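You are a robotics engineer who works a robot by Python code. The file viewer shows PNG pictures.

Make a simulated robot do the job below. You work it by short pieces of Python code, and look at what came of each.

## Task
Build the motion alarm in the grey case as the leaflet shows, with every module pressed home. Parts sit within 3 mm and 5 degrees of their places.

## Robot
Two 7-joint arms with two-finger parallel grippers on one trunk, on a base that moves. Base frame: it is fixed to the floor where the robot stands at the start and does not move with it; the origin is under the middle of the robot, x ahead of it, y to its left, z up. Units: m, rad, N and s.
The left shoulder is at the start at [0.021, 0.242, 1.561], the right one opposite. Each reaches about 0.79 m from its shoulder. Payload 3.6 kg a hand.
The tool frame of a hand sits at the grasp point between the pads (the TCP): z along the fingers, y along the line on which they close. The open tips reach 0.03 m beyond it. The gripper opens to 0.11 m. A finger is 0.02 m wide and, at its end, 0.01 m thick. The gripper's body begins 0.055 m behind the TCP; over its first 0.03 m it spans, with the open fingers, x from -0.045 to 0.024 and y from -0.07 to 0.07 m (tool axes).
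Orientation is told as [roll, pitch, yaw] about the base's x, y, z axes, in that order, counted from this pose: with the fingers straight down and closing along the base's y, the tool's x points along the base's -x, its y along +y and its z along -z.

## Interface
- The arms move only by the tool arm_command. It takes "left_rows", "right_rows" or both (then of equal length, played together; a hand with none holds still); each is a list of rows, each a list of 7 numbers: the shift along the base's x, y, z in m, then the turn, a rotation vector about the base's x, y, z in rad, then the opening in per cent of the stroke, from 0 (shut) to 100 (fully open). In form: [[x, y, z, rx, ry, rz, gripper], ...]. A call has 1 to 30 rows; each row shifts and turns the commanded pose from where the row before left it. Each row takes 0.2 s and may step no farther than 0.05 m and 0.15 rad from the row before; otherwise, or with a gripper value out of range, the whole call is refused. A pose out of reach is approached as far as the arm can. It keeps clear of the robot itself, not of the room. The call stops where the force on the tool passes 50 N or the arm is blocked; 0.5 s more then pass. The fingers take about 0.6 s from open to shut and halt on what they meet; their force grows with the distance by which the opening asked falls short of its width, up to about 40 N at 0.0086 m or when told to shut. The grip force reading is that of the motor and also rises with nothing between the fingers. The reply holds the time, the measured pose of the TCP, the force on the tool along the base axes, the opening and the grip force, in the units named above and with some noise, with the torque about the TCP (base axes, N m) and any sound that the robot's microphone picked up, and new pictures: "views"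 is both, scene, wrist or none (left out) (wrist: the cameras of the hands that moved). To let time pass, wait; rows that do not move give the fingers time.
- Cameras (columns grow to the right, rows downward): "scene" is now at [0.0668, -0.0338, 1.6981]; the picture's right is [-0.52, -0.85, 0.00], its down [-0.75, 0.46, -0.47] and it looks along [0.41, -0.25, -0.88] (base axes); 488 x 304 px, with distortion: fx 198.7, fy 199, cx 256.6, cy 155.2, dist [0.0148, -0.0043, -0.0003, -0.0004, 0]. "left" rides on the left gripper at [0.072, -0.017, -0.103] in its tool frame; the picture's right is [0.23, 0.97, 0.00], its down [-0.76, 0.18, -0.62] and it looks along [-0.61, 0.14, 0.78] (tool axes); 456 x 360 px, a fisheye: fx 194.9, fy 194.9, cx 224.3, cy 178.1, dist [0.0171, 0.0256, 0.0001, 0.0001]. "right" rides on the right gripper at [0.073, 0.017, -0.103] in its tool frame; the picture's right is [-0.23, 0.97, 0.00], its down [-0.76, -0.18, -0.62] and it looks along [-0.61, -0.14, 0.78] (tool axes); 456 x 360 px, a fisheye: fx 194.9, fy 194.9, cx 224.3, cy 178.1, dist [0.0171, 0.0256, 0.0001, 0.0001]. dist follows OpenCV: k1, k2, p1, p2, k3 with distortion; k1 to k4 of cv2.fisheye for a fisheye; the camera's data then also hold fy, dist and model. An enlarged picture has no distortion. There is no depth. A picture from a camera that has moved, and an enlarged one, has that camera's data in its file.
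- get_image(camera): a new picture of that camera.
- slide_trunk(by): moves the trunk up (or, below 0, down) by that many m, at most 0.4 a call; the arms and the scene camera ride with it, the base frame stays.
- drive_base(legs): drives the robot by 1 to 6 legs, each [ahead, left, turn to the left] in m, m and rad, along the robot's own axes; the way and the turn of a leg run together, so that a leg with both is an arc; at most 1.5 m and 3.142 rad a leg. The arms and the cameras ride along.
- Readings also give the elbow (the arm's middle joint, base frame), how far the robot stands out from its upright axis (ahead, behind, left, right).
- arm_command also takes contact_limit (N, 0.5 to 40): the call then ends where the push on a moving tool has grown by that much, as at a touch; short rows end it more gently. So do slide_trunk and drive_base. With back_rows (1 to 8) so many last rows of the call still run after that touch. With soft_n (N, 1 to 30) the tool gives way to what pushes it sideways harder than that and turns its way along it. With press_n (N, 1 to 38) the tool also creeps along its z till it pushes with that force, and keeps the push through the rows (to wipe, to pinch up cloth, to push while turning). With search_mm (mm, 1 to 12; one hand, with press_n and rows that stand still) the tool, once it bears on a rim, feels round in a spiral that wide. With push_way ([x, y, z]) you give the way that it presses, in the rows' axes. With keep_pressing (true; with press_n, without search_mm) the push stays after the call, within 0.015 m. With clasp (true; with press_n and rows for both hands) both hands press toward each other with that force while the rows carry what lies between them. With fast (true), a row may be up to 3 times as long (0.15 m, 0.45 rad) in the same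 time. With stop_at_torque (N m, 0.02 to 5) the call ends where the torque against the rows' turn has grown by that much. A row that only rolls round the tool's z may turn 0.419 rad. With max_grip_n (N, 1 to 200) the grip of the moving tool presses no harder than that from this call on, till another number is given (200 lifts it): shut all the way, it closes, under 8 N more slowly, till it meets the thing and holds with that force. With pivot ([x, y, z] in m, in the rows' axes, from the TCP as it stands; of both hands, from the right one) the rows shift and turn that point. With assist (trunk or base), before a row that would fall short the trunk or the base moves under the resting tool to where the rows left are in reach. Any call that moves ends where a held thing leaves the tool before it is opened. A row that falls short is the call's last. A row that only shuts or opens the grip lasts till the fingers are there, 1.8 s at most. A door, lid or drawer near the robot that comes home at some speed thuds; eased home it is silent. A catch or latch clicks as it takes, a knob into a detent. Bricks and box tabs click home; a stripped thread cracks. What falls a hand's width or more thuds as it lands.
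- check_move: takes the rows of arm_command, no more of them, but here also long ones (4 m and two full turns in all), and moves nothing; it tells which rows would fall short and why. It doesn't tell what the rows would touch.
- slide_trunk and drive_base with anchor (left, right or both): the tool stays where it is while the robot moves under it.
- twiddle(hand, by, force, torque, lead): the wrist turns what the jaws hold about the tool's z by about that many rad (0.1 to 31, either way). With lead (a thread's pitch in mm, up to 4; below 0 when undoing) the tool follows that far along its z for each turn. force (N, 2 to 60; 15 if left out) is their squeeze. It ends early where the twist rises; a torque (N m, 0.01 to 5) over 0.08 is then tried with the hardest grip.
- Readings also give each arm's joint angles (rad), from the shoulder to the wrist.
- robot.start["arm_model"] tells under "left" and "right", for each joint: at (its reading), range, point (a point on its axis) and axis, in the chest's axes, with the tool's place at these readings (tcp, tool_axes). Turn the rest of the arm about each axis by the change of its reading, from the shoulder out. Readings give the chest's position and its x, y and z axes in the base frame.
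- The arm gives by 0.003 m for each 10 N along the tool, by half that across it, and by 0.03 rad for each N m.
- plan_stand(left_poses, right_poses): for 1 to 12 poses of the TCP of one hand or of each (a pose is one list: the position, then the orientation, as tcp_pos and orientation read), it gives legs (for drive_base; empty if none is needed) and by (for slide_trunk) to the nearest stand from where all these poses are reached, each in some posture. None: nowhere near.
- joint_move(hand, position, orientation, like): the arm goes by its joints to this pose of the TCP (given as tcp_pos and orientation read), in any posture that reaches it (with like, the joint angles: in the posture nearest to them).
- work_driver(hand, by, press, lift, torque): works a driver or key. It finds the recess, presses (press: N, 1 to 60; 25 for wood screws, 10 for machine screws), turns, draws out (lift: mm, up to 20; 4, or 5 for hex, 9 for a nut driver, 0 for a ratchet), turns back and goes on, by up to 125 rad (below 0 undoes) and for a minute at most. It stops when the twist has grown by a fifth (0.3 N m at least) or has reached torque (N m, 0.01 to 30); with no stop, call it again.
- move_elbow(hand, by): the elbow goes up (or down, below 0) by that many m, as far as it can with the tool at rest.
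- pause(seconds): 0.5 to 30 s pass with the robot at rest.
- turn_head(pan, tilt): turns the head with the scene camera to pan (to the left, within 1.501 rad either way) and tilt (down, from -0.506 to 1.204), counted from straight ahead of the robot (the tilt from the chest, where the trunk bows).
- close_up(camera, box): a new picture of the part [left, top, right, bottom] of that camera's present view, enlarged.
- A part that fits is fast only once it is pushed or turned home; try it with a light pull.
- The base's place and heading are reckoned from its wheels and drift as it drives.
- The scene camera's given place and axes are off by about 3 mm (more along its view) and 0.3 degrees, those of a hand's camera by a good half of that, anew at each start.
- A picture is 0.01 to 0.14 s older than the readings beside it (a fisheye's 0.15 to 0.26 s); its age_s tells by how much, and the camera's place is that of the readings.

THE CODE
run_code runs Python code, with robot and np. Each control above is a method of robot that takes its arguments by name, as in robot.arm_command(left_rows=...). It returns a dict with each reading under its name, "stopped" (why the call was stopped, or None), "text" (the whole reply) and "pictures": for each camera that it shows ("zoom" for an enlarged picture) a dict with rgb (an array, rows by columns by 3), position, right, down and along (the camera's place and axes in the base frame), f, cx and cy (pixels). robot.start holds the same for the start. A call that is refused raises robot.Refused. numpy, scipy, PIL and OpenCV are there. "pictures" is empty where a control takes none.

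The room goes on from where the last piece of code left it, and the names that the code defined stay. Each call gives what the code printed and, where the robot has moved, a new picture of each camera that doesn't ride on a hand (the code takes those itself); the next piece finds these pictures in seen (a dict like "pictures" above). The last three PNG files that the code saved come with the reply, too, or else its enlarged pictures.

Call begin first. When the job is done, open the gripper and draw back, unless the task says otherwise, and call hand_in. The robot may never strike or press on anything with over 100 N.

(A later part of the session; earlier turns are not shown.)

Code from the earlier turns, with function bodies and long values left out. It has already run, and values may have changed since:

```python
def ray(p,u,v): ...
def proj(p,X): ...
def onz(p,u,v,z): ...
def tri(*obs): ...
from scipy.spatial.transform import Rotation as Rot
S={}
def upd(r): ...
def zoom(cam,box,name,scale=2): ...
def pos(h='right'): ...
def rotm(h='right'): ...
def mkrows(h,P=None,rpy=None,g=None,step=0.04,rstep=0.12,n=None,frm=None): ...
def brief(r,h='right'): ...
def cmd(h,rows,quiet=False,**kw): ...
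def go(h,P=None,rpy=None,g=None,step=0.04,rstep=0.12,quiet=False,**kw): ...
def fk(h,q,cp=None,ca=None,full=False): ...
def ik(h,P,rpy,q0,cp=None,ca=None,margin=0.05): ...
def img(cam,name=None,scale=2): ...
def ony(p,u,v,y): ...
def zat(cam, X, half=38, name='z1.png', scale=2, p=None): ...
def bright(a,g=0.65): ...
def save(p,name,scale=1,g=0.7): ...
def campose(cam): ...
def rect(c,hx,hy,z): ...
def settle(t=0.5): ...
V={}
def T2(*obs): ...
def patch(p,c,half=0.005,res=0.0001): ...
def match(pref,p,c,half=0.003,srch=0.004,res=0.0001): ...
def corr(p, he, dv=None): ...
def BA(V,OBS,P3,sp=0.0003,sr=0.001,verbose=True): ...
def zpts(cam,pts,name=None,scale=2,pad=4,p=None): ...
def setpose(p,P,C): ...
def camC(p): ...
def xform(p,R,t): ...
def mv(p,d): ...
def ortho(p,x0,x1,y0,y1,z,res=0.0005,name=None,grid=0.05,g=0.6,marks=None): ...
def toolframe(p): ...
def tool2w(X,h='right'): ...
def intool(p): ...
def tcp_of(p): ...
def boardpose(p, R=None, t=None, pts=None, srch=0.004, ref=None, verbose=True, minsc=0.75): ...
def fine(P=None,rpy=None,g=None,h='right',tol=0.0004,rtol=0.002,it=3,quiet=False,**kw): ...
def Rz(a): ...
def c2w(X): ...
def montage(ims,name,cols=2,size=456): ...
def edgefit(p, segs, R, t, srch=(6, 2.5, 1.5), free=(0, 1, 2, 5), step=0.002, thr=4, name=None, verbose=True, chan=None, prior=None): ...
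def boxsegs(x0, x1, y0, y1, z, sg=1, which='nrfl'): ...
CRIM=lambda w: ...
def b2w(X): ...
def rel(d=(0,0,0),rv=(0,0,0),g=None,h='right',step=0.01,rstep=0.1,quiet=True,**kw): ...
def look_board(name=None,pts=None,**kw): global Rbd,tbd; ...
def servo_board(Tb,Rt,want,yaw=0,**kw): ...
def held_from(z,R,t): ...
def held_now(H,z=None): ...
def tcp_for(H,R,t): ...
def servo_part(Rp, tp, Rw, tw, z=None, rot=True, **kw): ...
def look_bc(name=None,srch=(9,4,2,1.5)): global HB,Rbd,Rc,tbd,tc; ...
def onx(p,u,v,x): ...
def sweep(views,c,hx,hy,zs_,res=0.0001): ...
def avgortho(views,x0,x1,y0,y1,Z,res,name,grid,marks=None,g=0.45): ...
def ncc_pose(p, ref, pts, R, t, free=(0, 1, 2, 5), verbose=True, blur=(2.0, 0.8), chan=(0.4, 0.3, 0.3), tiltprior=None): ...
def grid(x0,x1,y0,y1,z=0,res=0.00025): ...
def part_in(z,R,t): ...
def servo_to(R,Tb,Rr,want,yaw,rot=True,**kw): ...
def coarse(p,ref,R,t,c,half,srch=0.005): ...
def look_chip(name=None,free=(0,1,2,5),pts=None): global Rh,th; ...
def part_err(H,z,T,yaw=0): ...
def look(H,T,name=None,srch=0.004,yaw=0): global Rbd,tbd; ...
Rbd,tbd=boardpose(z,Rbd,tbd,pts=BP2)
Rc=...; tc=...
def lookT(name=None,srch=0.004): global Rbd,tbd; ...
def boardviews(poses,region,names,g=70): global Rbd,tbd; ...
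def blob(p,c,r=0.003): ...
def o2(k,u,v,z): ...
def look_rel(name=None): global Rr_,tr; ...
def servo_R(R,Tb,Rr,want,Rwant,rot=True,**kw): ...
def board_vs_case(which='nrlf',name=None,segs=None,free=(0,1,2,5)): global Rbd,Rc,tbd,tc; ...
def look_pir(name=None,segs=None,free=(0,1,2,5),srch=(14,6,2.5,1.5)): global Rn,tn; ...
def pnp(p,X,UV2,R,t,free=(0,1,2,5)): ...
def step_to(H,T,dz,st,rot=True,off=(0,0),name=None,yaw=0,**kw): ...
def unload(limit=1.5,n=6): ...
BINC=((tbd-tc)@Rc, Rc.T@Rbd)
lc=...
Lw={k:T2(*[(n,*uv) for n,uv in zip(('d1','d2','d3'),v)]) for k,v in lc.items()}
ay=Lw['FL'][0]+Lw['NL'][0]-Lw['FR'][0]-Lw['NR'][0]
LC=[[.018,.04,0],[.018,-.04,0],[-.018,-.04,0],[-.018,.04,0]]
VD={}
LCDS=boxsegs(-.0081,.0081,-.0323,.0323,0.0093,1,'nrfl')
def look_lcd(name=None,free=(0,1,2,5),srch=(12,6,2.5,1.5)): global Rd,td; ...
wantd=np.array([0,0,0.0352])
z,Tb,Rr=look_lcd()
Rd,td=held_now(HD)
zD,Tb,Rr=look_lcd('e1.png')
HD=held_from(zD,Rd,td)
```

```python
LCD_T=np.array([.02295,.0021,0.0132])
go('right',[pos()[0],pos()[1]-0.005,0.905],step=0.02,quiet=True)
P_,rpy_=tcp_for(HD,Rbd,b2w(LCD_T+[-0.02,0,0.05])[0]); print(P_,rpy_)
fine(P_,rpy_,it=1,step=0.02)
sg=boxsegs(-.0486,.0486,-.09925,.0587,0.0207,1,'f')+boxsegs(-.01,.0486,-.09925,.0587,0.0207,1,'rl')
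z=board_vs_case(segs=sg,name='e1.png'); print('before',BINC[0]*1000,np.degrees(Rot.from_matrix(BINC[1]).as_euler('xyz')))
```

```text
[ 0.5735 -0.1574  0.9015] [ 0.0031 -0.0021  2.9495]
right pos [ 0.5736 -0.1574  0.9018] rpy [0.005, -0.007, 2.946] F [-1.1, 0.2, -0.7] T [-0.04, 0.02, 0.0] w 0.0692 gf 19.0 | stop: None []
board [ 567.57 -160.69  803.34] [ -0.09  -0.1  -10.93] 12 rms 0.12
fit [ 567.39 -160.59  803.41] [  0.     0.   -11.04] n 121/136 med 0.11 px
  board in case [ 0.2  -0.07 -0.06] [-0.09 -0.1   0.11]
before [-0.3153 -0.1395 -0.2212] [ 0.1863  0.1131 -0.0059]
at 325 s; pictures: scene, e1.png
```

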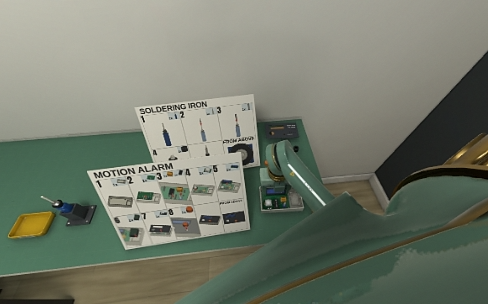

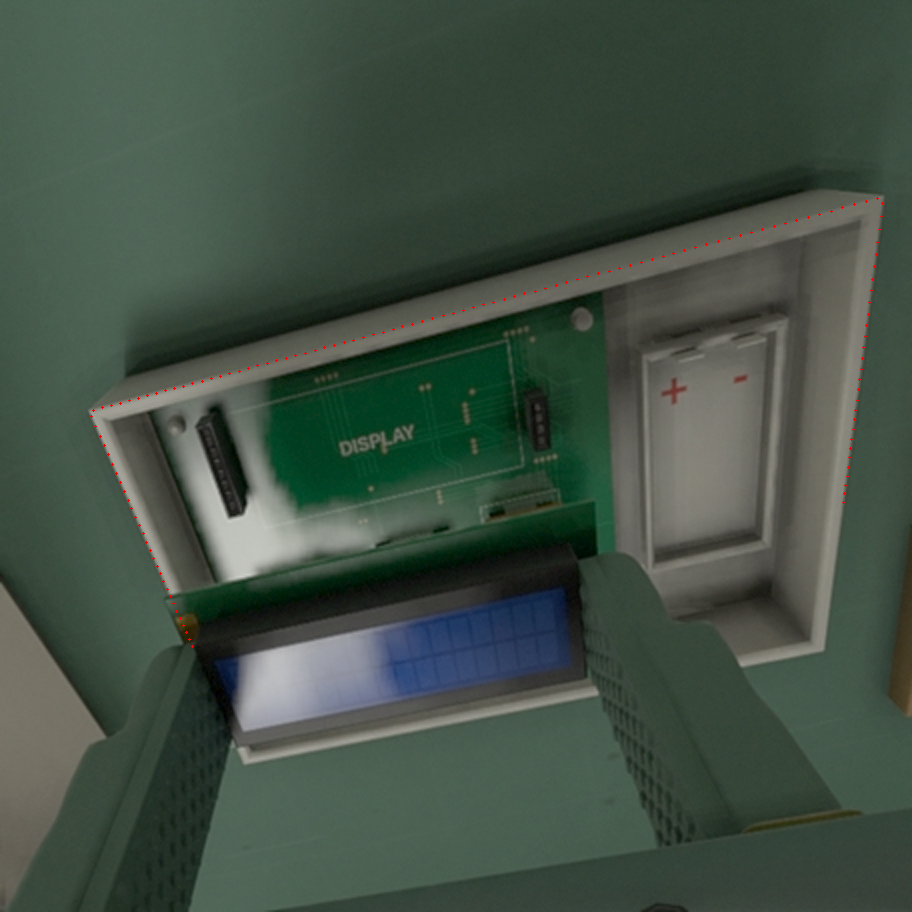

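```python
def look_case(H,T,segs,name=None,yaw=0,srch=(10,4,2,1.5)):
    global Rbd,tbd,Rc,tc
    z=zpts('right',c2w([[a,b,0.02] for a in(-.052,.052) for b in (.062,-.102)]))
    Rc,tc=edgefit(z,segs,Rc,tc,srch=srch,free=(0,1,2,5),name=name)
    Rbd,tbd=Rc.copy(),tc.copy()
    return (z,*part_err(H,z,T,yaw))
def step_case(H,T,dz,st,segs,rot=True,off=(0,0),name='e1.png',yaw=0,**kw):
    z,Rp,tp,d,e=st
    kw.setdefault('contact_limit',6); kw.setdefault('step',0.005)
    r=servo_part(Rp,tp,Rc@Rz(yaw),c2w(T+[off[0],off[1],dz])[0],z,rot=rot,**kw)
    h=[l for l in r['text'].split('\n') if 'heard' in l]
    if h: print(h)
    return r,look_case(H,T,segs,name,yaw=yaw)
sgL=boxsegs(-.0486,.0486,-.09925,.0587,0.0207,1,'f')+boxsegs(-.02,.0486,-.09925,.0587,0.0207,1,'r')+boxsegs(.025,.0486,-.09925,.0587,0.0207,1,'l')
LCD_T=np.array([.02295,.0020,0.0132])
st=look_case(HD,LCD_T,sgL)
for dz in (0.03,0.016,0.0105):
    r,st=step_case(HD,LCD_T,dz,st,sgL)
    if r['stopped']: break
```

```text
fit [ 567.4  -160.6   803.44] [  0.     0.   -11.06] n 115/123 med 0.10 px
  part off its seat [-19.69   1.94  49.23] [ 0.09  0.33 -0.17]
fit [ 568.63 -160.16  804.27] [  0.     0.   -11.06] n 78/123 med 0.09 px
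  part off its seat [-0.91  0.04 30.79] [ 0.12  0.01 -0.23]
fit [ 568.23 -160.84  804.83] [  0.     0.   -10.99] n 94/123 med 0.16 px
  part off its seat [ 0.55  0.75 16.19] [0.03 0.   0.31]
fit [ 568.19 -161.63  805.21] [  0.     0.   -10.97] n 89/123 med 0.15 px
  part off its seat [ 0.28 -0.11 10.02] [-0.05 -0.13 -0.02]
at 330 s; pictures: scene, e1.png
```

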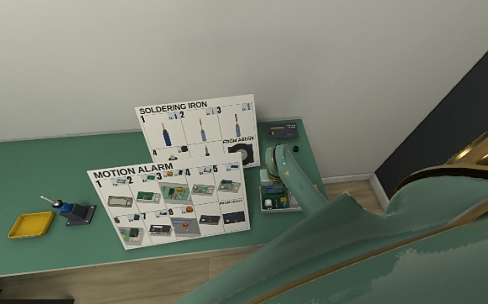

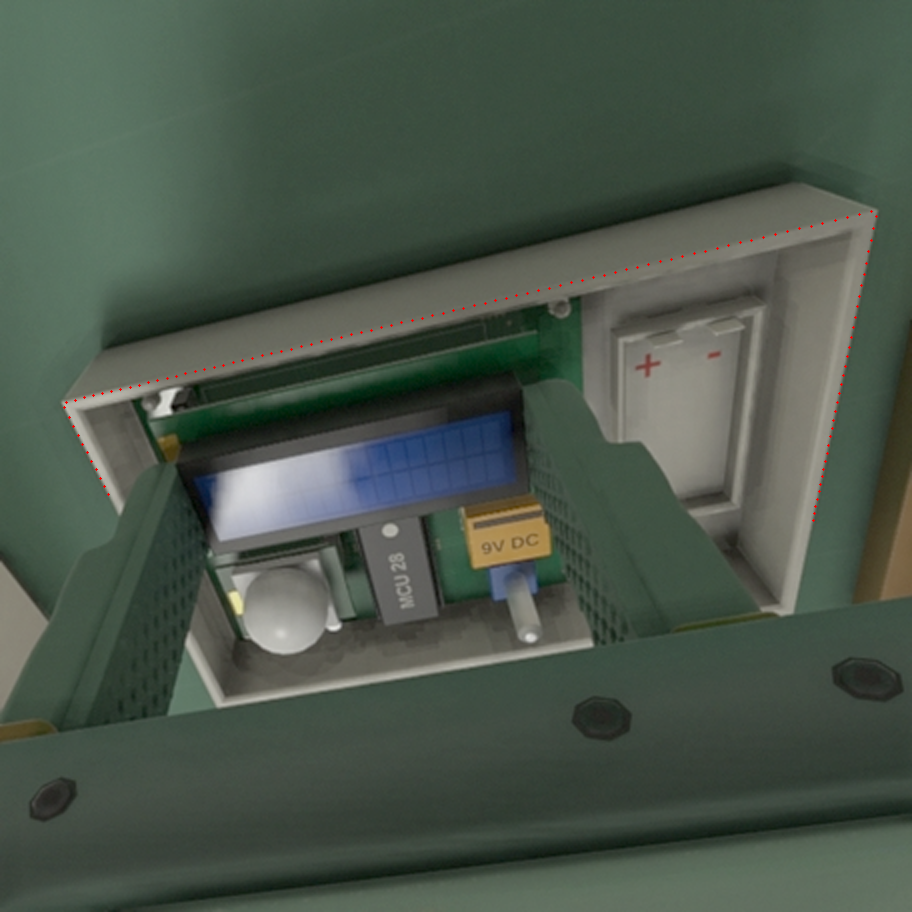

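```python
def dotcheck(z):
    q=xform(z,Rc.T,-Rc.T@tc); uv=blob(q,[-.0067,-.001,.0092],0.0035); print('   chip dot off',np.round((onz(q,*uv,0.0092)-[-.0067,-.001,.0092])*1000,2))
dotcheck(st[0])
for dz in (0.007,0.005,0.003,0.001):
    r,st=step_case(HD,LCD_T,dz,st,sgL,rot=False,step=0.001,contact_limit=5); dotcheck(st[0])
    print('   F',S['right_wrist_force'])
    if r['stopped']: break
```

```text
chip dot off [ 0.35  0.05 -0.  ]
fit [ 567.22 -160.52  803.83] [  0.   0. -11.] n 86/123 med 0.16 px
  part off its seat [-0.24  0.09  6.92] [ 0.02 -0.13 -0.04]
   chip dot off [ 0.33  0.03 -0.  ]
   F [0.7, -0.7, -0.1]
fit [ 568.67 -160.    804.63] [  0.     0.   -11.02] n 82/123 med 0.19 px
  part off its seat [0.82 0.09 5.3 ] [ 0.06 -0.24 -0.05]
   chip dot off [ 0.5   0.09 -0.  ]
   F [-0.8, -0.1, -0.4]
fit [ 567.47 -160.32  804.95] [  0.     0.   -10.94] n 73/123 med 0.11 px
  part off its seat [ 0.25 -0.76  2.44] [ 0.02 -0.18 -0.02]
   chip dot off [ 0.23 -0.42 -0.  ]
   F [0.5, 0.5, 0.3]
fit [ 567.06 -161.15  803.38] [  0.     0.   -10.94] n 70/123 med 0.11 px
  part off its seat [-0.35  0.45  1.21] [ 0.02 -0.18 -0.06]
   chip dot off [-0.18  0.36 -0.  ]
   F [0.7, 0.5, 0.2]
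at 336 s; pictures: scene, e1.png
```

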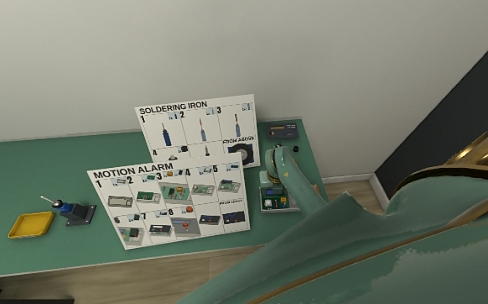

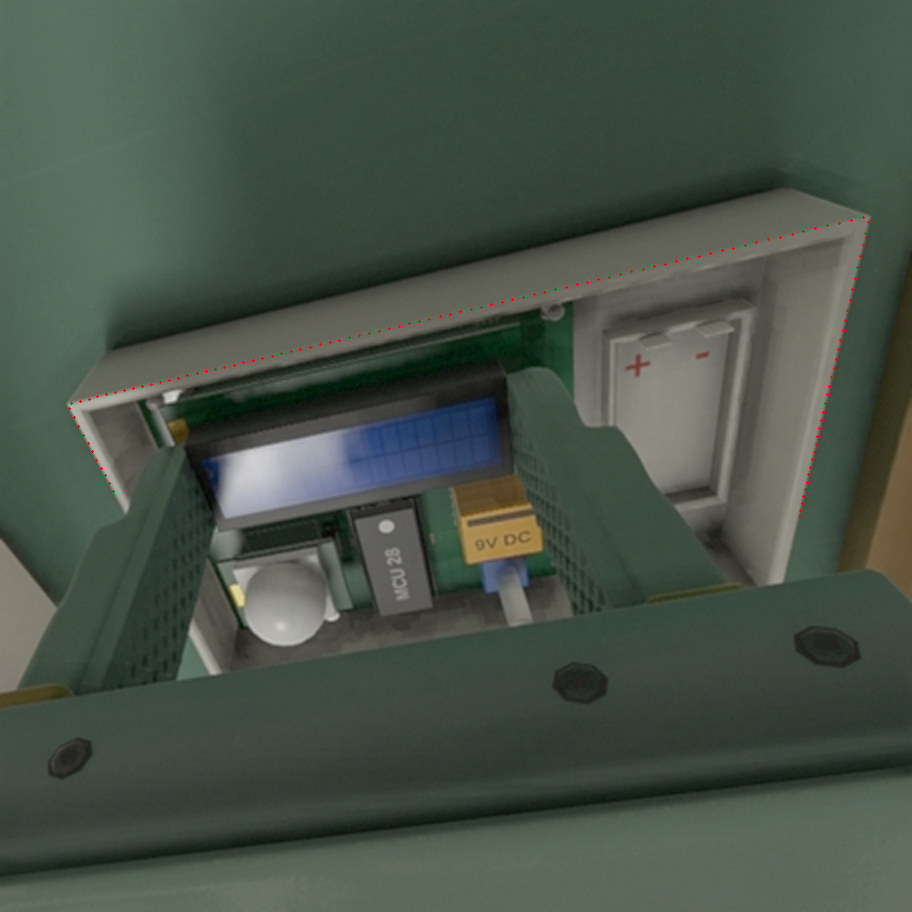

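```python
r=cmd('right',[[0,0,0,0,0,0,0]]*10,press_n=10); st=look_case(HD,LCD_T,sgL,'e1.png'); dotcheck(st[0])
```

```text
right pos [ 0.5918 -0.1625  0.8548] rpy [0.007, 0.003, 2.948] F [1.3, -0.6, 10.1] T [-0.06, 0.14, -0.04] w 0.0692 gf 19.6 | stop: None ['heard: snap']
fit [ 567.11 -161.09  803.26] [  0.     0.   -10.93] n 63/123 med 0.10 px
  part off its seat [-0.05  0.27  0.81] [-0.09 -0.17 -0.06]
   chip dot off [-0.18  0.41 -0.  ]
at 338 s; pictures: scene, e1.png
```

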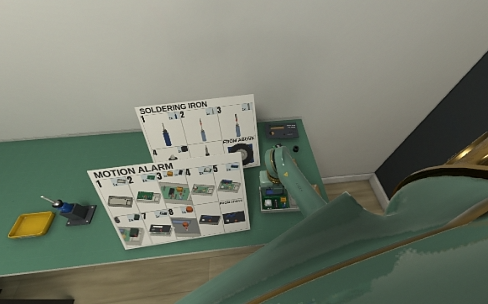

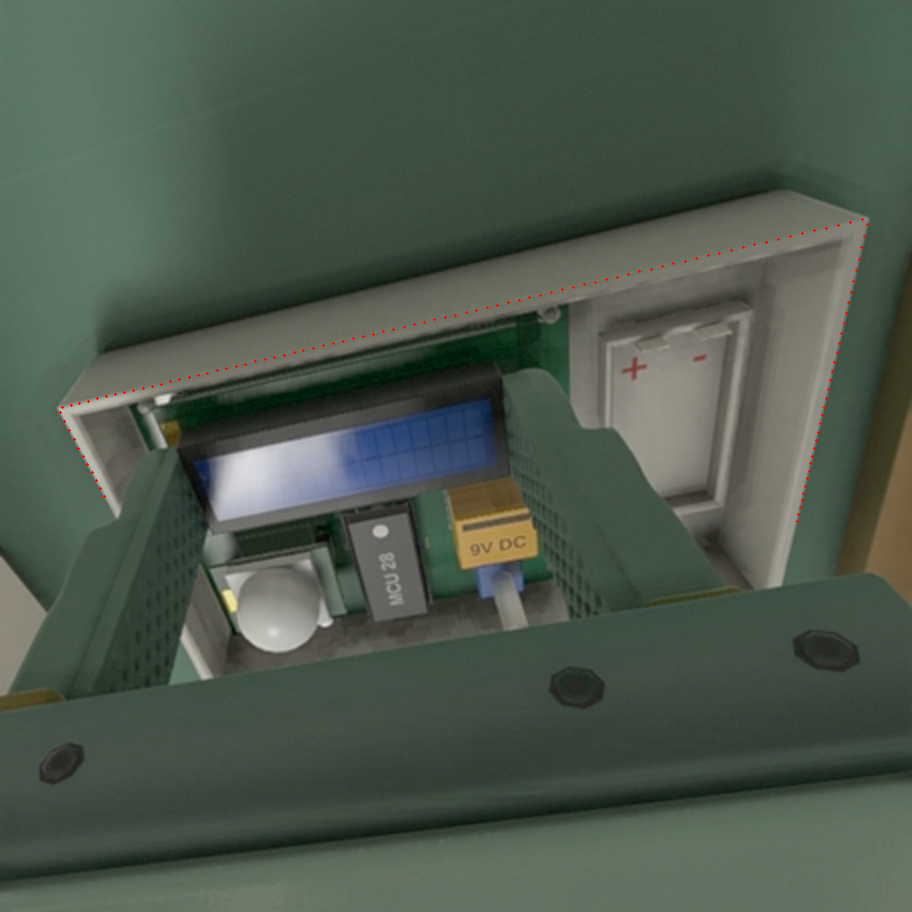

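```python
unload()
cmd('right',[[0,0,0,0,0,0,67]]); settle(0.5)
rel([0,0,0.045],step=0.008,quiet=False)
def caseviews(poses,region,names,g=100,which='nrlf'):
    global Rc,tc
    out=[]
    for (P_,rpy_),nm in zip(poses,names):
        fine(P_,rpy_,g=g,it=1,quiet=True); p=campose('right')
        z=zpts('right',c2w([[a,b,0.02] for a in(-.052,.052) for b in (.062,-.102)]),p=p)
        Rc,tc=edgefit(z,CRIM(which),Rc,tc,srch=(10,4,2,1.5),free=(0,1,2,5),name='e1.png')
        zz=zpts('right',c2w(region),nm,p=p); out.append(xform(zz,Rc.T,-Rc.T@tc))
    return out
bv=caseviews([([0.57,-0.19,0.905],[0,0,1.38]),([0.575,-0.215,0.905],[0,0,-0.19])],rect([0,-.075],0.032,0.02,0.0),['z1.png','z2.png'])
```

```text
right pos [ 0.5925 -0.1627  0.8539] rpy [0.007, 0.003, 2.948] F [-0.1, -0.3, 0.5] T [-0.05, 0.02, 0.01] w 0.0692 gf 19.2 | stop: None []
right pos [ 0.5909 -0.1631  0.8529] rpy [0.008, 0.001, 2.948] F [-0.4, -0.6, -0.7] T [-0.02, 0.01, 0.0] w 0.0763 gf 0.2 | stop: None []
right pos [ 0.5914 -0.1616  0.8979] rpy [0.008, 0.003, 2.948] F [-0.6, 0.2, 0.1] T [0.0, -0.01, -0.02] w 0.0732 gf 0.1 | stop: None []
fit [ 571.51 -159.33  804.39] [  0.     0.   -11.01] n 249/252 med 0.07 px
fit [ 571.61 -160.86  803.77] [  0.     0.   -10.98] n 242/252 med 0.07 px
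at 351 s; pictures: scene, z1.png, e1.png, z2.png
```

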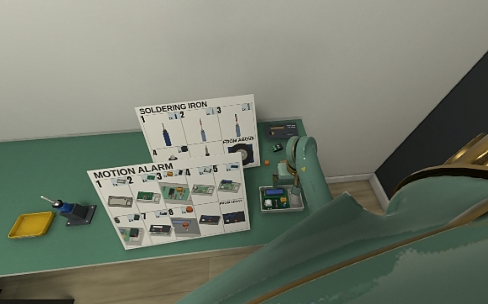

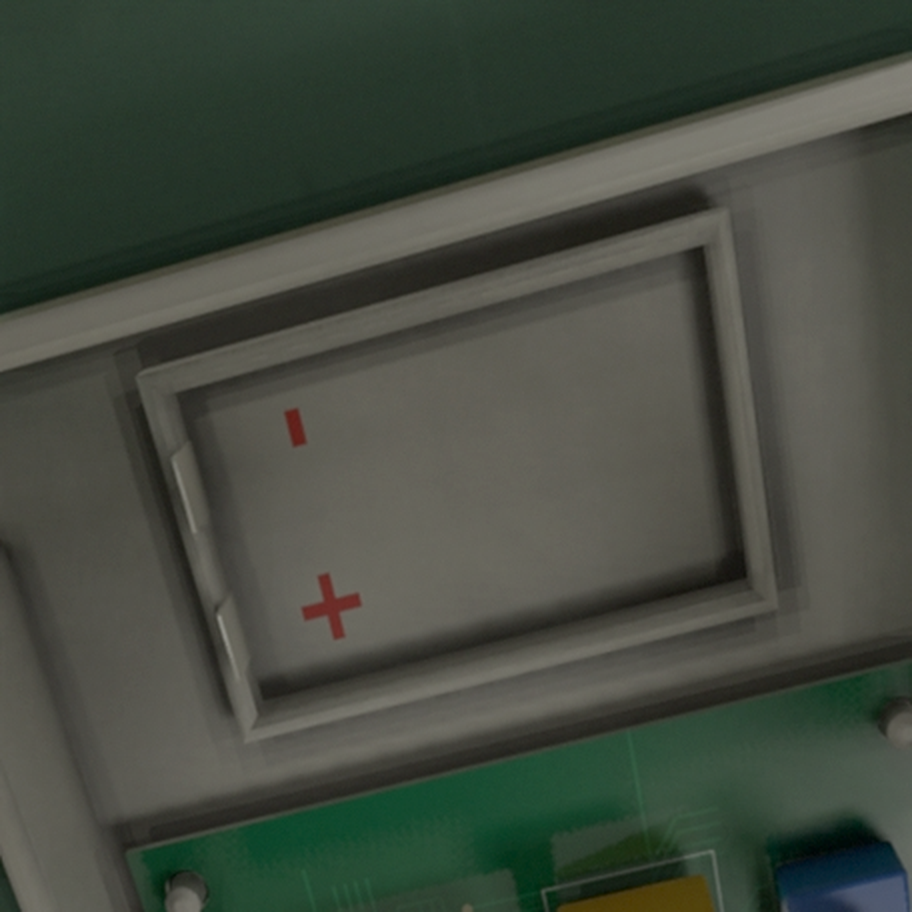

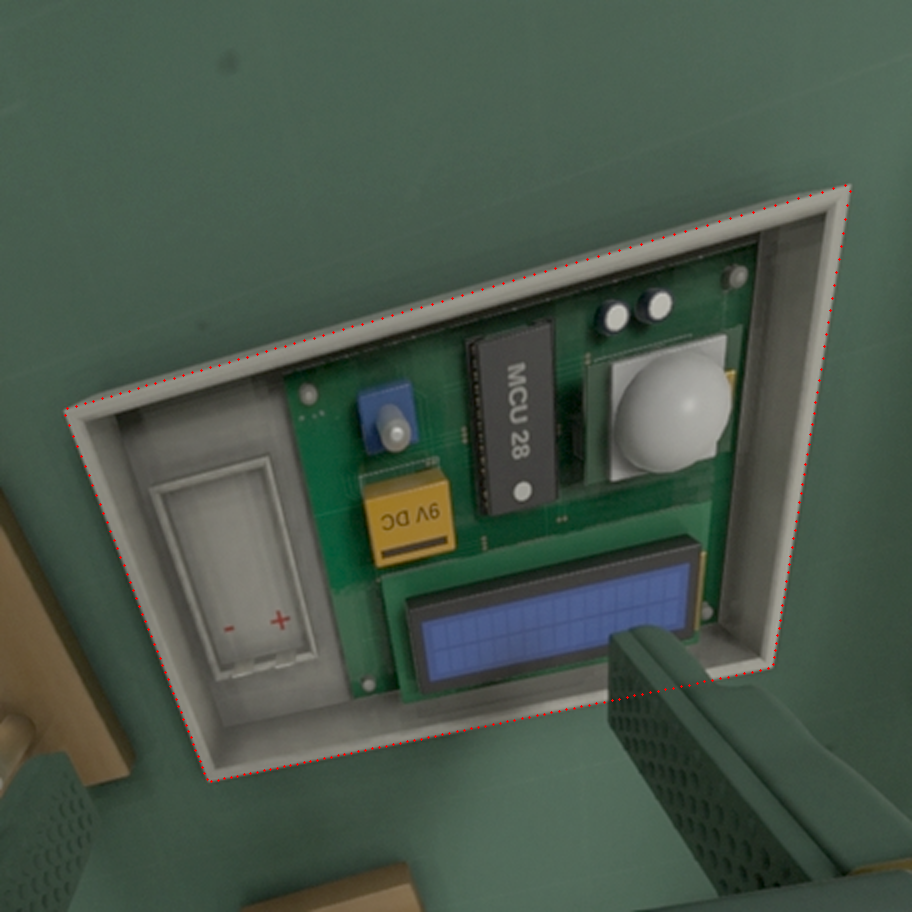

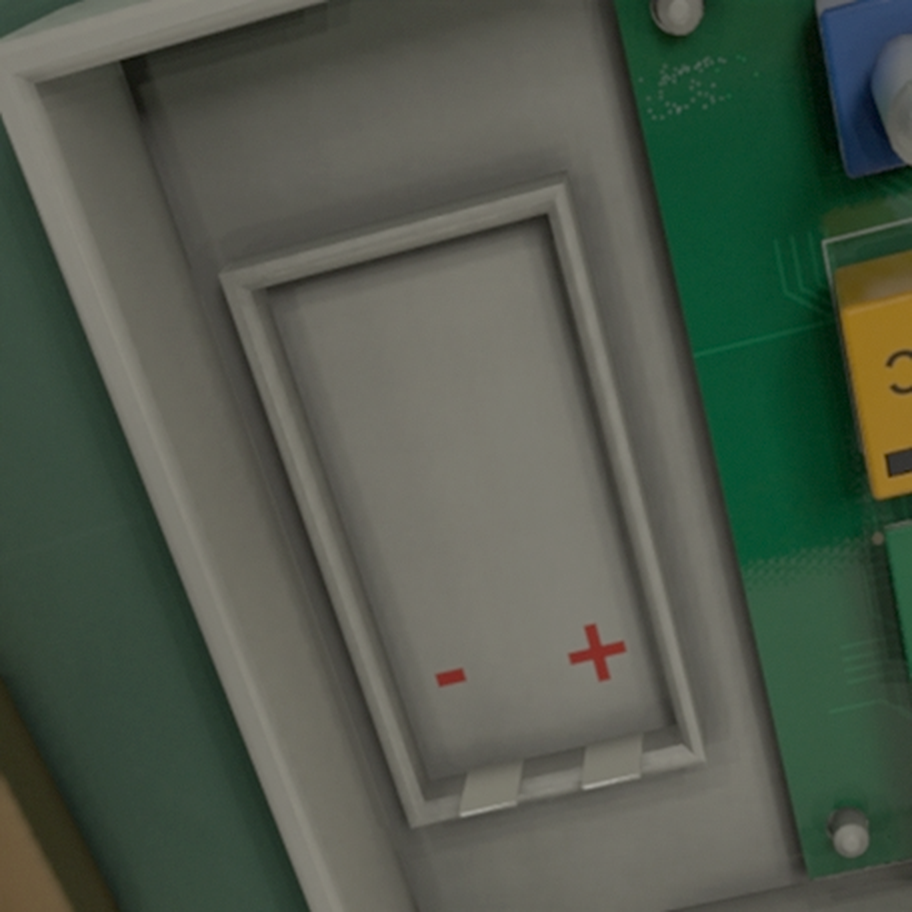

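```python
for k,(a,b) in {'NR':((728,207),(221,272)),'NL':((778,608),(566,181)),'FL':((246,743),(706,760)),'FR':((136,372),(413,828)),'iNR':((703,247),(266,288)),'iNL':((746,578),(548,214)),'iFL':((260,699),(677,727)),'plus':((331,605),(597,652)),'minus':((295,427),(451,677)),'tabR_a':((172,458),(461,815)),'tabR_b':((194,532),(516,804)),'tabL_a':((217,612),(583,789)),'tabL_b':((238,682),(640,777))}.items():
    X,e=T2((bv[0],*a),(bv[1],*b)); print(k,np.round(X*1000,1),e)
go('right',[0.68,-0.24,0.90],[0,0,0.2],g=100,quiet=True)
fine([0.775,-0.255,0.885],[0,0,0.2],it=1); print(S['right_joint angles'],S['right_elbow'])
V['t3']=zpts('right',rect([0.80,-0.25],0.025,0.035,0.81),'z1.png')
save(V['t2'],'z2.png',2)
```

```text
NR [-27.  -92.2  -0.1] [0.1, 0.1]
NL [-27.  -60.3   0.1] [0.1, 0.1]
FL [ 26.6 -60.4   1.1] [0.1, 0.1]
FR [ 27.  -92.2   0.4] [0.3, 0.3]
iNR [-24.5 -89.6  -3.1] [0.3, 0.3]
iNL [-24.5 -62.9  -2.9] [0.2, 0.2]
iFL [ 24.8 -63.   -4.4] [0.1, 0.1]
plus [ 15.7 -69.3  -5.8] [0.1, 0.1]
minus [ 14.8 -84.6  -5.6] [0.1, 0.1]
tabR_a [ 25.1 -85.7   5. ] [0.1, 0.1]
tabR_b [ 24.9 -79.8   5.7] [0.1, 0.1]
tabL_a [ 25.1 -72.9   5.1] [0.1, 0.1]
tabL_b [ 24.9 -66.8   5.9] [0.1, 0.1]
right pos [ 0.7742 -0.2548  0.8871] rpy [0.002, -0.004, 0.199] F [0.2, 0.2, 0.9] T [0.02, 0.0, 0.0] w 0.1101 gf 0.0 | stop: None []
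[0.618, 0.145, 0.436, 0.829, 2.496, 1.707, 2.293] [0.4929, -0.2223, 1.1473]
at 353 s; pictures: scene, z1.png, z2.png
```

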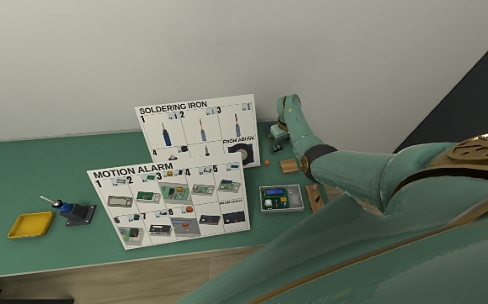

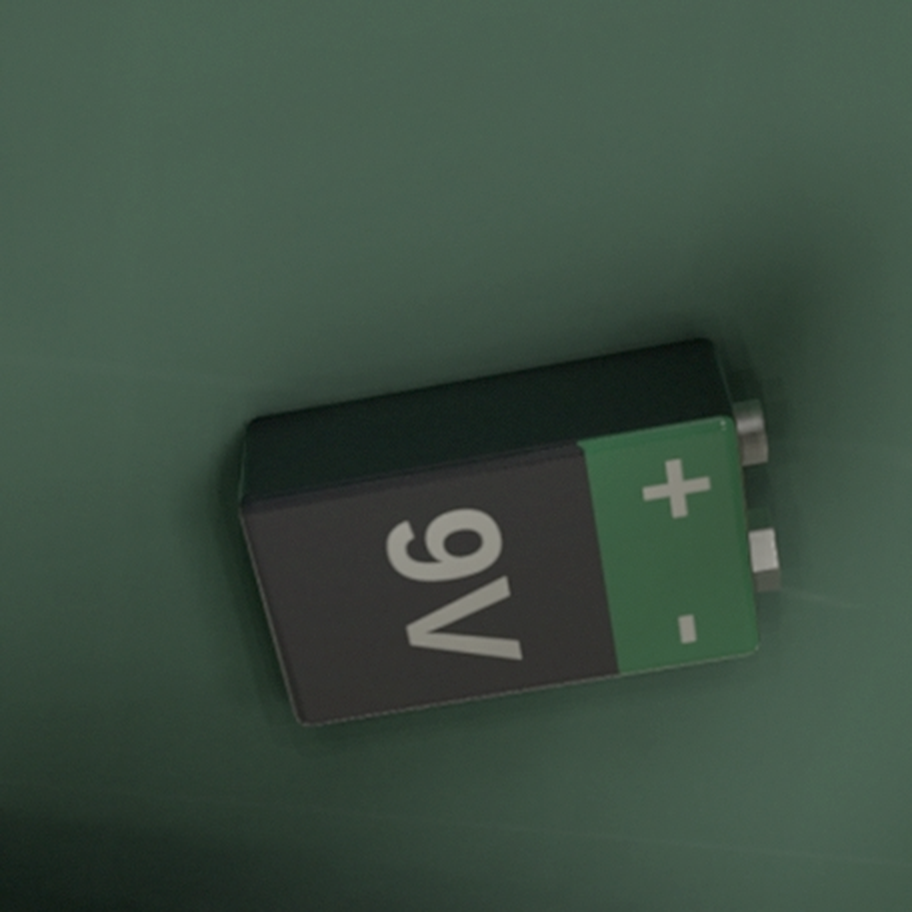

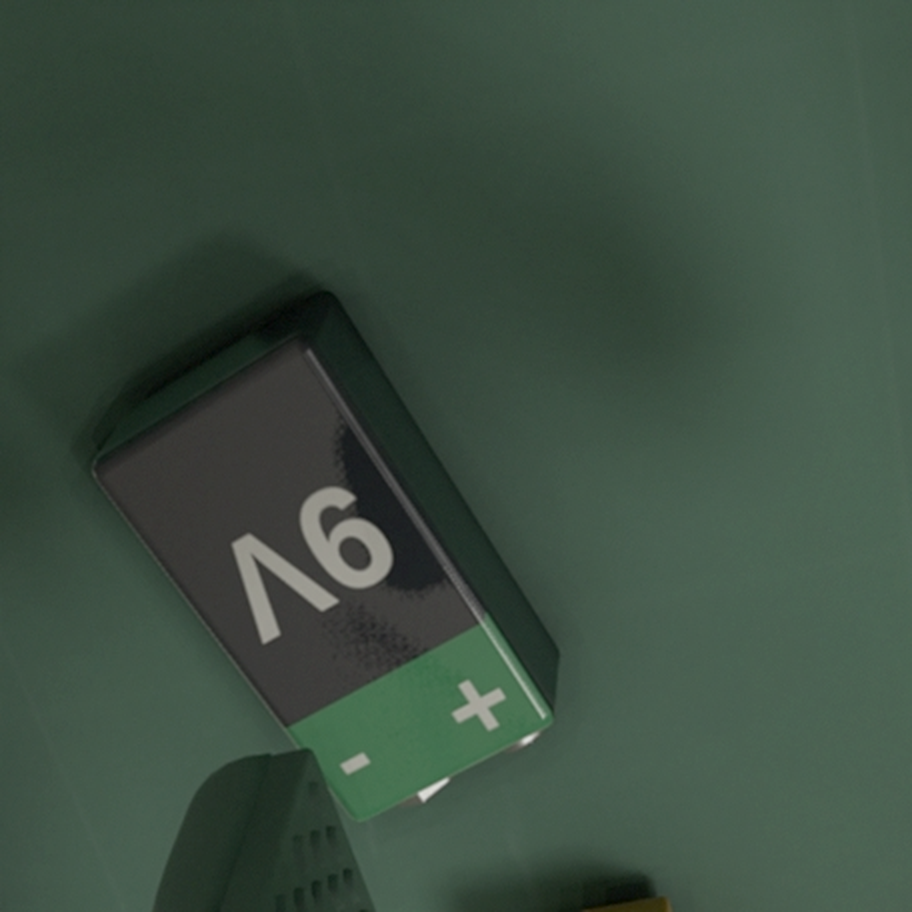

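```python
tcs={'plus':[(499,667),(479,705),(676,488)],'minus':[(384,720),(355,763),(687,629)],'bP':[(333,293),(305,340),(241,503)],'bM':[(132,418),(92,469),(299,727)],'tP':[(572,686),(554,718),(734,416)],'tM':[(385,781),(357,824),(760,654)],'Vtip':[(296,597),(263,643),(521,659)]}
Tw={k:T2(*[(n,*uv) for n,uv in zip(('t1','t2','t3'),v)]) for k,v in tcs.items()}
for k in Tw: print(k,Tw[k])
zt=0.8145
a,b,c_,d_=[o2('t3',*tcs[k][2],zt) for k in ('tP','tM','bP','bM')]
ax=(a+b-c_-d_)/2; ay=(a+c_-b-d_)/2; print(np.linalg.norm(ax),np.linalg.norm(ay),np.degrees(np.arctan2(ax[1],ax[0])),(a+b+c_+d_)/4)
Rt9=Rz(np.arctan2(ax[1],ax[0])); tt9=(a+b+c_+d_)/4
BATREF=xform(V['t3'],Rt9.T,-Rt9.T@tt9)
ortho(BATREF,-.03,.035,-.025,.025,0,0.00007,'o1.png',0.005,0.5); print(BATREF['position'])
ortho(BATREF,-.03,.035,-.025,.025,-0.00875,0.00007,'o2.png',0.005,0.5);
```

```text
plus (array([ 0.797 , -0.2315,  0.8165]), [0.8, 0.5, 0.3])
minus (array([ 0.812 , -0.2297,  0.8165]), [0.8, 0.5, 0.3])
bP (array([ 0.7974, -0.2704,  0.8162]), [1.0, 0.7, 0.3])
bM (array([ 0.8219, -0.2665,  0.8166]), [0.8, 0.6, 0.3])
tP (array([ 0.7906, -0.2266,  0.8151]), [0.7, 0.4, 0.4])
tM (array([ 0.8153, -0.2227,  0.8159]), [0.9, 0.6, 0.4])
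Vtip (array([ 0.8148, -0.2452,  0.8165]), [0.8, 0.5, 0.3])
0.04477511815447501 0.02548656609242595 99.21250087861972 [ 0.8073 -0.2462  0.8145]
[0.0098 0.1081 0.1737]
at 353 s; pictures: o1.png, o2.png
```

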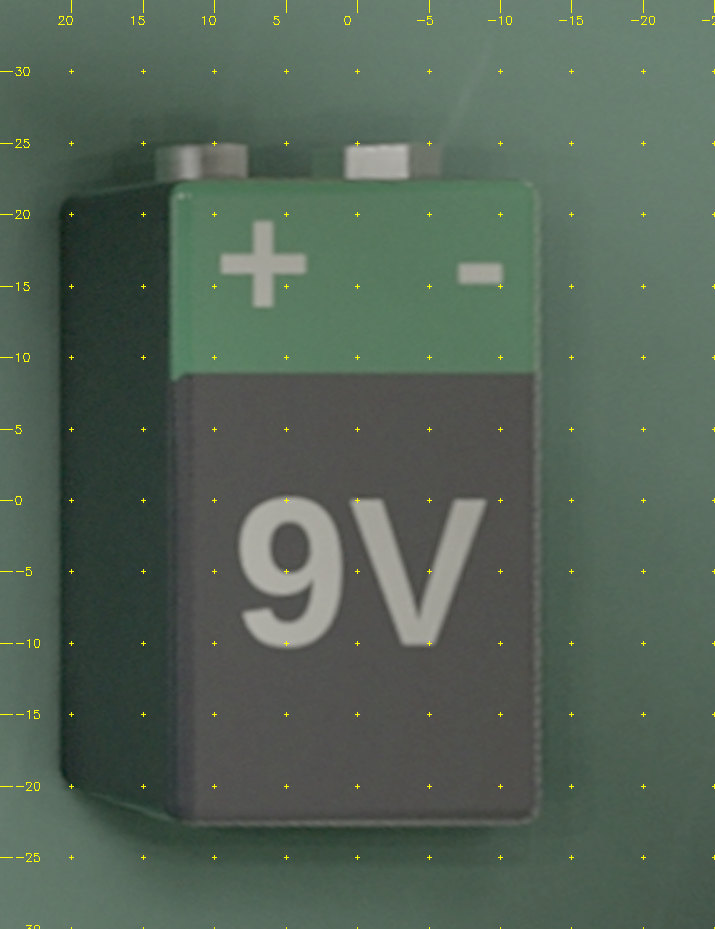

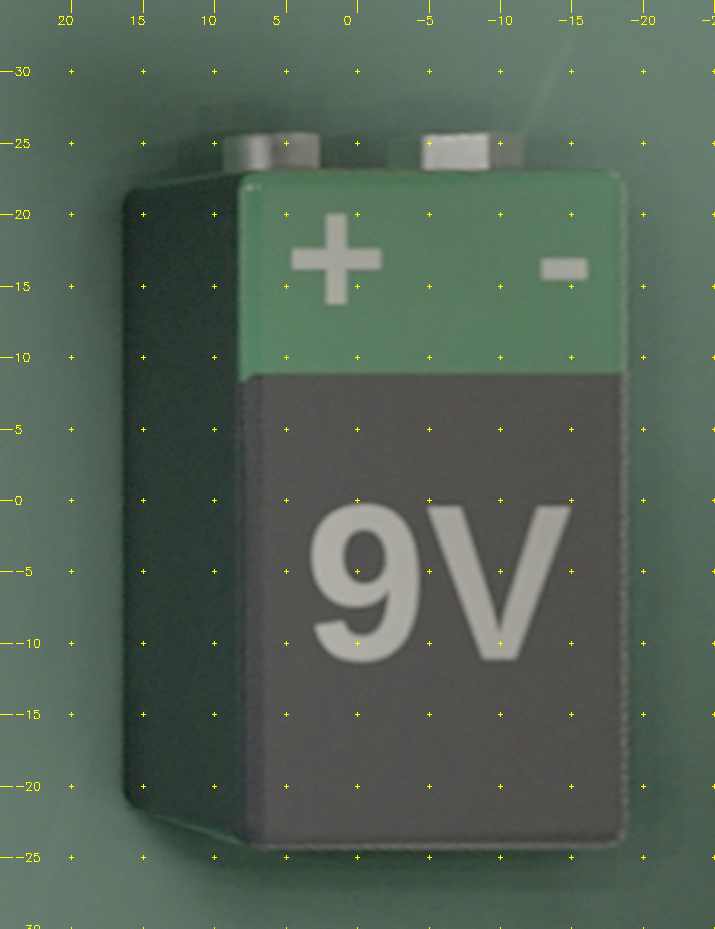

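```python
r=upd(robot.slide_trunk(by=-0.055,anchor='both')); brief(r); print(S['right_joint angles'],S['chest position']); settle(0.5)
BATPTS=grid(-.013,.0205,-.0108,.0108,0,0.0003)
def look_bat(name=None,free=(0,1,2,5),pts=None):
    global Rt9,tt9
    z=zpts('right',np.array(rect([0,0],0.03,0.02,-0.003))@Rt9.T+tt9,name)
    tt9,sc=coarse(z,BATREF,Rt9,tt9,[-.005,0,0],0.008,0.006)
    Rt9,tt9=ncc_pose(z,BATREF,BATPTS if pts is None else pts,Rt9,tt9,free=free,chan=(.6,.2,.2))
    return (z,*part_in(z,Rt9,tt9))
wantb=np.array([0,0,0.029])
z,Tb,Rr=look_bat()
for dz in (0.022,0.007):
    r=servo_to(Rt9,Tb,Rr,wantb+[0.001,0,dz],-np.pi/2,g=54,step=0.008,contact_limit=6); z,Tb,Rr=look_bat('z1.png')
    if r['stopped']: break
```

```text
right pos [ 0.7745 -0.2561  0.8868] rpy [-0.002, -0.009, 0.199] F [0.1, -0.1, -0.4] T [-0.01, 0.01, 0.0] w 0.1101 gf 0.2 | stop: None []
[0.56, 0.159, 0.36, 1.122, 2.424, 2.023, 2.169] [0.2106, 0.0043, 1.3357]
ncc [ 807.17 -247.81  814.55] [ 0.    0.   99.19] corr 1.000
  tcp in part [-2.46 35.57 70.92] [ -0.01  -0.22 -87.86]
ncc [ 807.62 -246.08  814.44] [ 0.    0.   99.15] corr 0.965
  tcp in part [ 0.71 -1.25 50.41] [  0.07   0.09 -89.96]
ncc [ 807.76 -245.7   815.2 ] [ 0.    0.   99.23] corr 0.966
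  tcp in part [ 0.6   0.64 36.53] [  0.05   0.11 -89.95]
at 360 s; pictures: scene, z1.png
```

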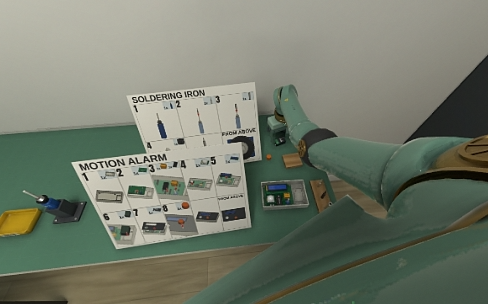

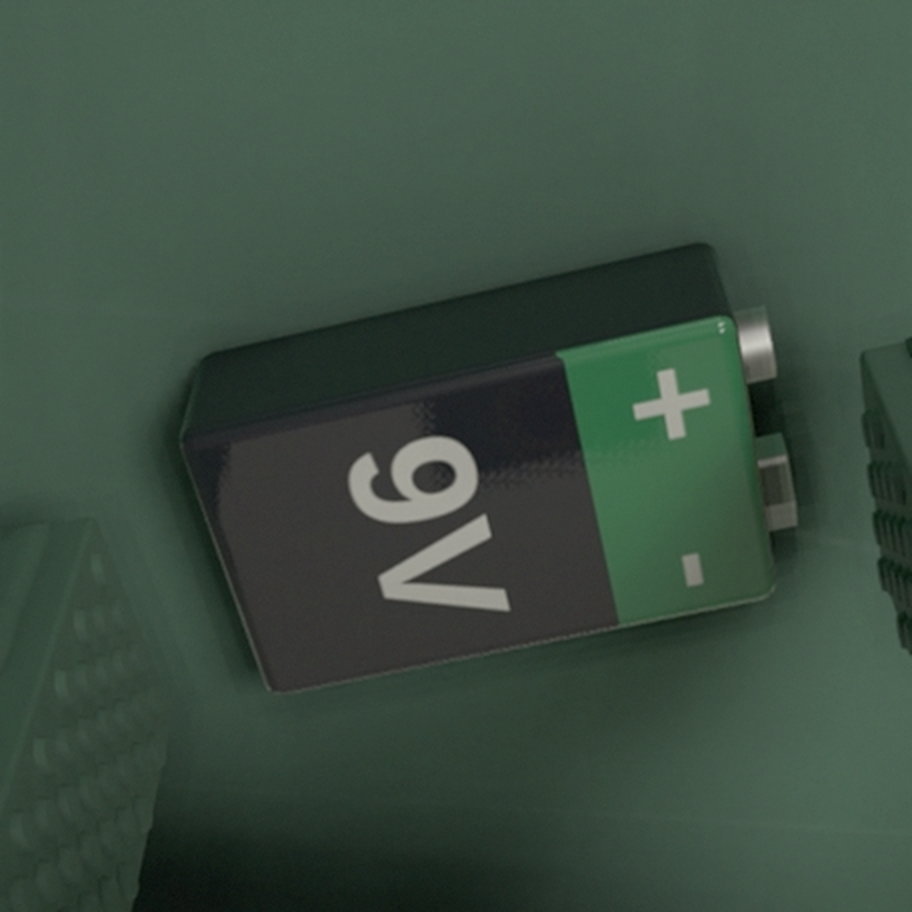

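```python
wantb=np.array([0.0,0,0.0283])
r=servo_to(Rt9,Tb,Rr,wantb+[0,0,0.001],-np.pi/2,rot=False,step=0.002,contact_limit=6); z,Tb,Rr=look_bat()
if abs(Tb[2]-wantb[2])>0.0004:
    r=servo_to(Rt9,Tb,Rr,wantb,-np.pi/2,rot=False,step=0.002,contact_limit=6); z,Tb,Rr=look_bat()
cmd('right',[[0,0,0,0,0,0,0]],max_grip_n=22); brief(settle(0.6))
BATPTS=grid(-.013,.020,-.0108,.0108,0,0.0003)
z,Tb,Rr=look_bat('z1.png'); HT=held_from(z,Rt9,tt9)
```

```text
ncc [ 807.51 -246.79  814.27] [ 0.    0.   99.27] corr 0.964
  tcp in part [ 0.39 -0.57 29.25] [  0.03   0.12 -89.96]
ncc [ 808.23 -247.7   814.94] [ 0.    0.   99.13] corr 0.963
  tcp in part [-0.36 -0.35 28.55] [ -0.02  -0.   -90.  ]
right pos [ 0.8073 -0.2458  0.8427] rpy [-0.004, -0.003, 0.163] F [0.4, -0.5, 0.4] T [0.0, 0.01, 0.04] w 0.0444 gf 18.9 | stop: None []
right pos [ 0.8073 -0.2458  0.8427] rpy [-0.004, -0.003, 0.163] F [-0.7, -0.3, 0.6] T [0.04, 0.0, 0.01] w 0.0444 gf 19.8 | stop: None []
ncc [ 807.14 -244.8   814.69] [ 0.    0.   99.19] corr 0.960
  tcp in part [-0.01  0.41 28.36] [ -0.11  -0.1  -90.03]
at 364 s; pictures: scene, z1.png
```

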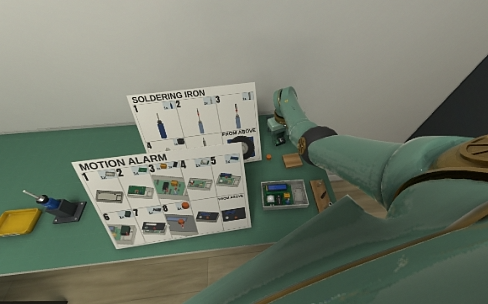

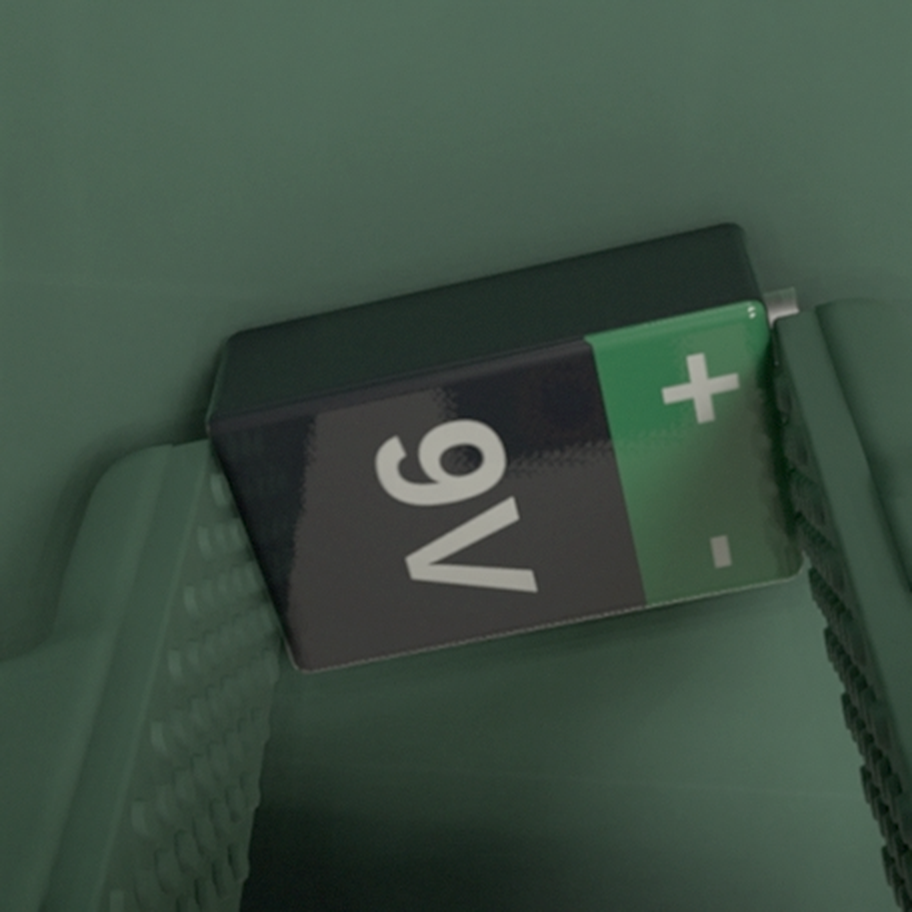

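```python
rel([0,0,0.02],step=0.005); brief(settle(0.6)); Rt9,tt9=held_now(HT)
z,Tb,Rr=look_bat(free=(0,1,2,3,4,5)); z,Tb,Rr=look_bat()
go('right',[0.74,-0.25,0.90],step=0.02,quiet=True)
go('right',[0.68,-0.24,0.905],[0,0,1.6],step=0.02,rstep=0.1,quiet=True)
go('right',[0.64,-0.235,0.905],[0,0,3.05],step=0.02,rstep=0.1,quiet=True)
BAT_T=np.array([-.0015,-.07625,0.0113])
P_,rpy_=tcp_for(HT,Rc,c2w(BAT_T+[0,0,0.05])[0]); print(P_,rpy_)
rows=mkrows('right',P_,rpy_,step=0.02,rstep=0.1); print(robot.check_move(right_rows=rows)['text'])
cmd('right',rows); settle(0.5); print(S['right_joint angles'],S['right_elbow'])
Rt9,tt9=held_now(HT); z,Tb,Rr=look_bat('z1.png')
sgB=boxsegs(-.0486,.0486,-.07,.02,0.0207,1,'nf')+boxsegs(-.0486,.0486,-.09925,.0587,0.0207,1,'r')
z=zpts('right',c2w([[a,b,0.02] for a in(-.052,.052) for b in (.03,-.102)]),'z2.png')
```

```text
right pos [ 0.8071 -0.2467  0.8629] rpy [-0.004, -0.003, 0.163] F [0.7, 0.5, -0.1] T [0.02, -0.02, -0.01] w 0.0444 gf 19.3 | stop: None []
ncc [ 808.83 -245.94  834.06] [ 0.25  0.2  99.16] corr 0.960
  tcp in part [-0.09  0.55 28.46] [  0.11  -0.35 -89.95]
ncc [ 808.77 -245.89  834.26] [ 0.25  0.2  99.17] corr 0.960
  tcp in part [-0.14  0.5  28.26] [  0.11  -0.35 -89.96]
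[ 0.5557 -0.235   0.8934] [-0.0019 -0.0018 -1.7629]
every row is in reach
right pos [ 0.5555 -0.2349  0.8939] rpy [0.004, 0.0, -1.765] F [-0.6, -0.7, -0.6] T [0.0, 0.0, 0.02] w 0.0444 gf 19.1 | stop: None []
[-0.202, 0.278, 0.115, 2.079, 2.592, 2.323, -1.901] [0.2818, -0.3204, 1.0348]
ncc [ 553.76 -236.18  865.39] [  0.16  -0.17 -11.26] corr 0.987
  tcp in part [-0.04  0.46 28.41] [ -0.04  -0.21 -89.97]
at 378 s; pictures: scene, z1.png, z2.png
```

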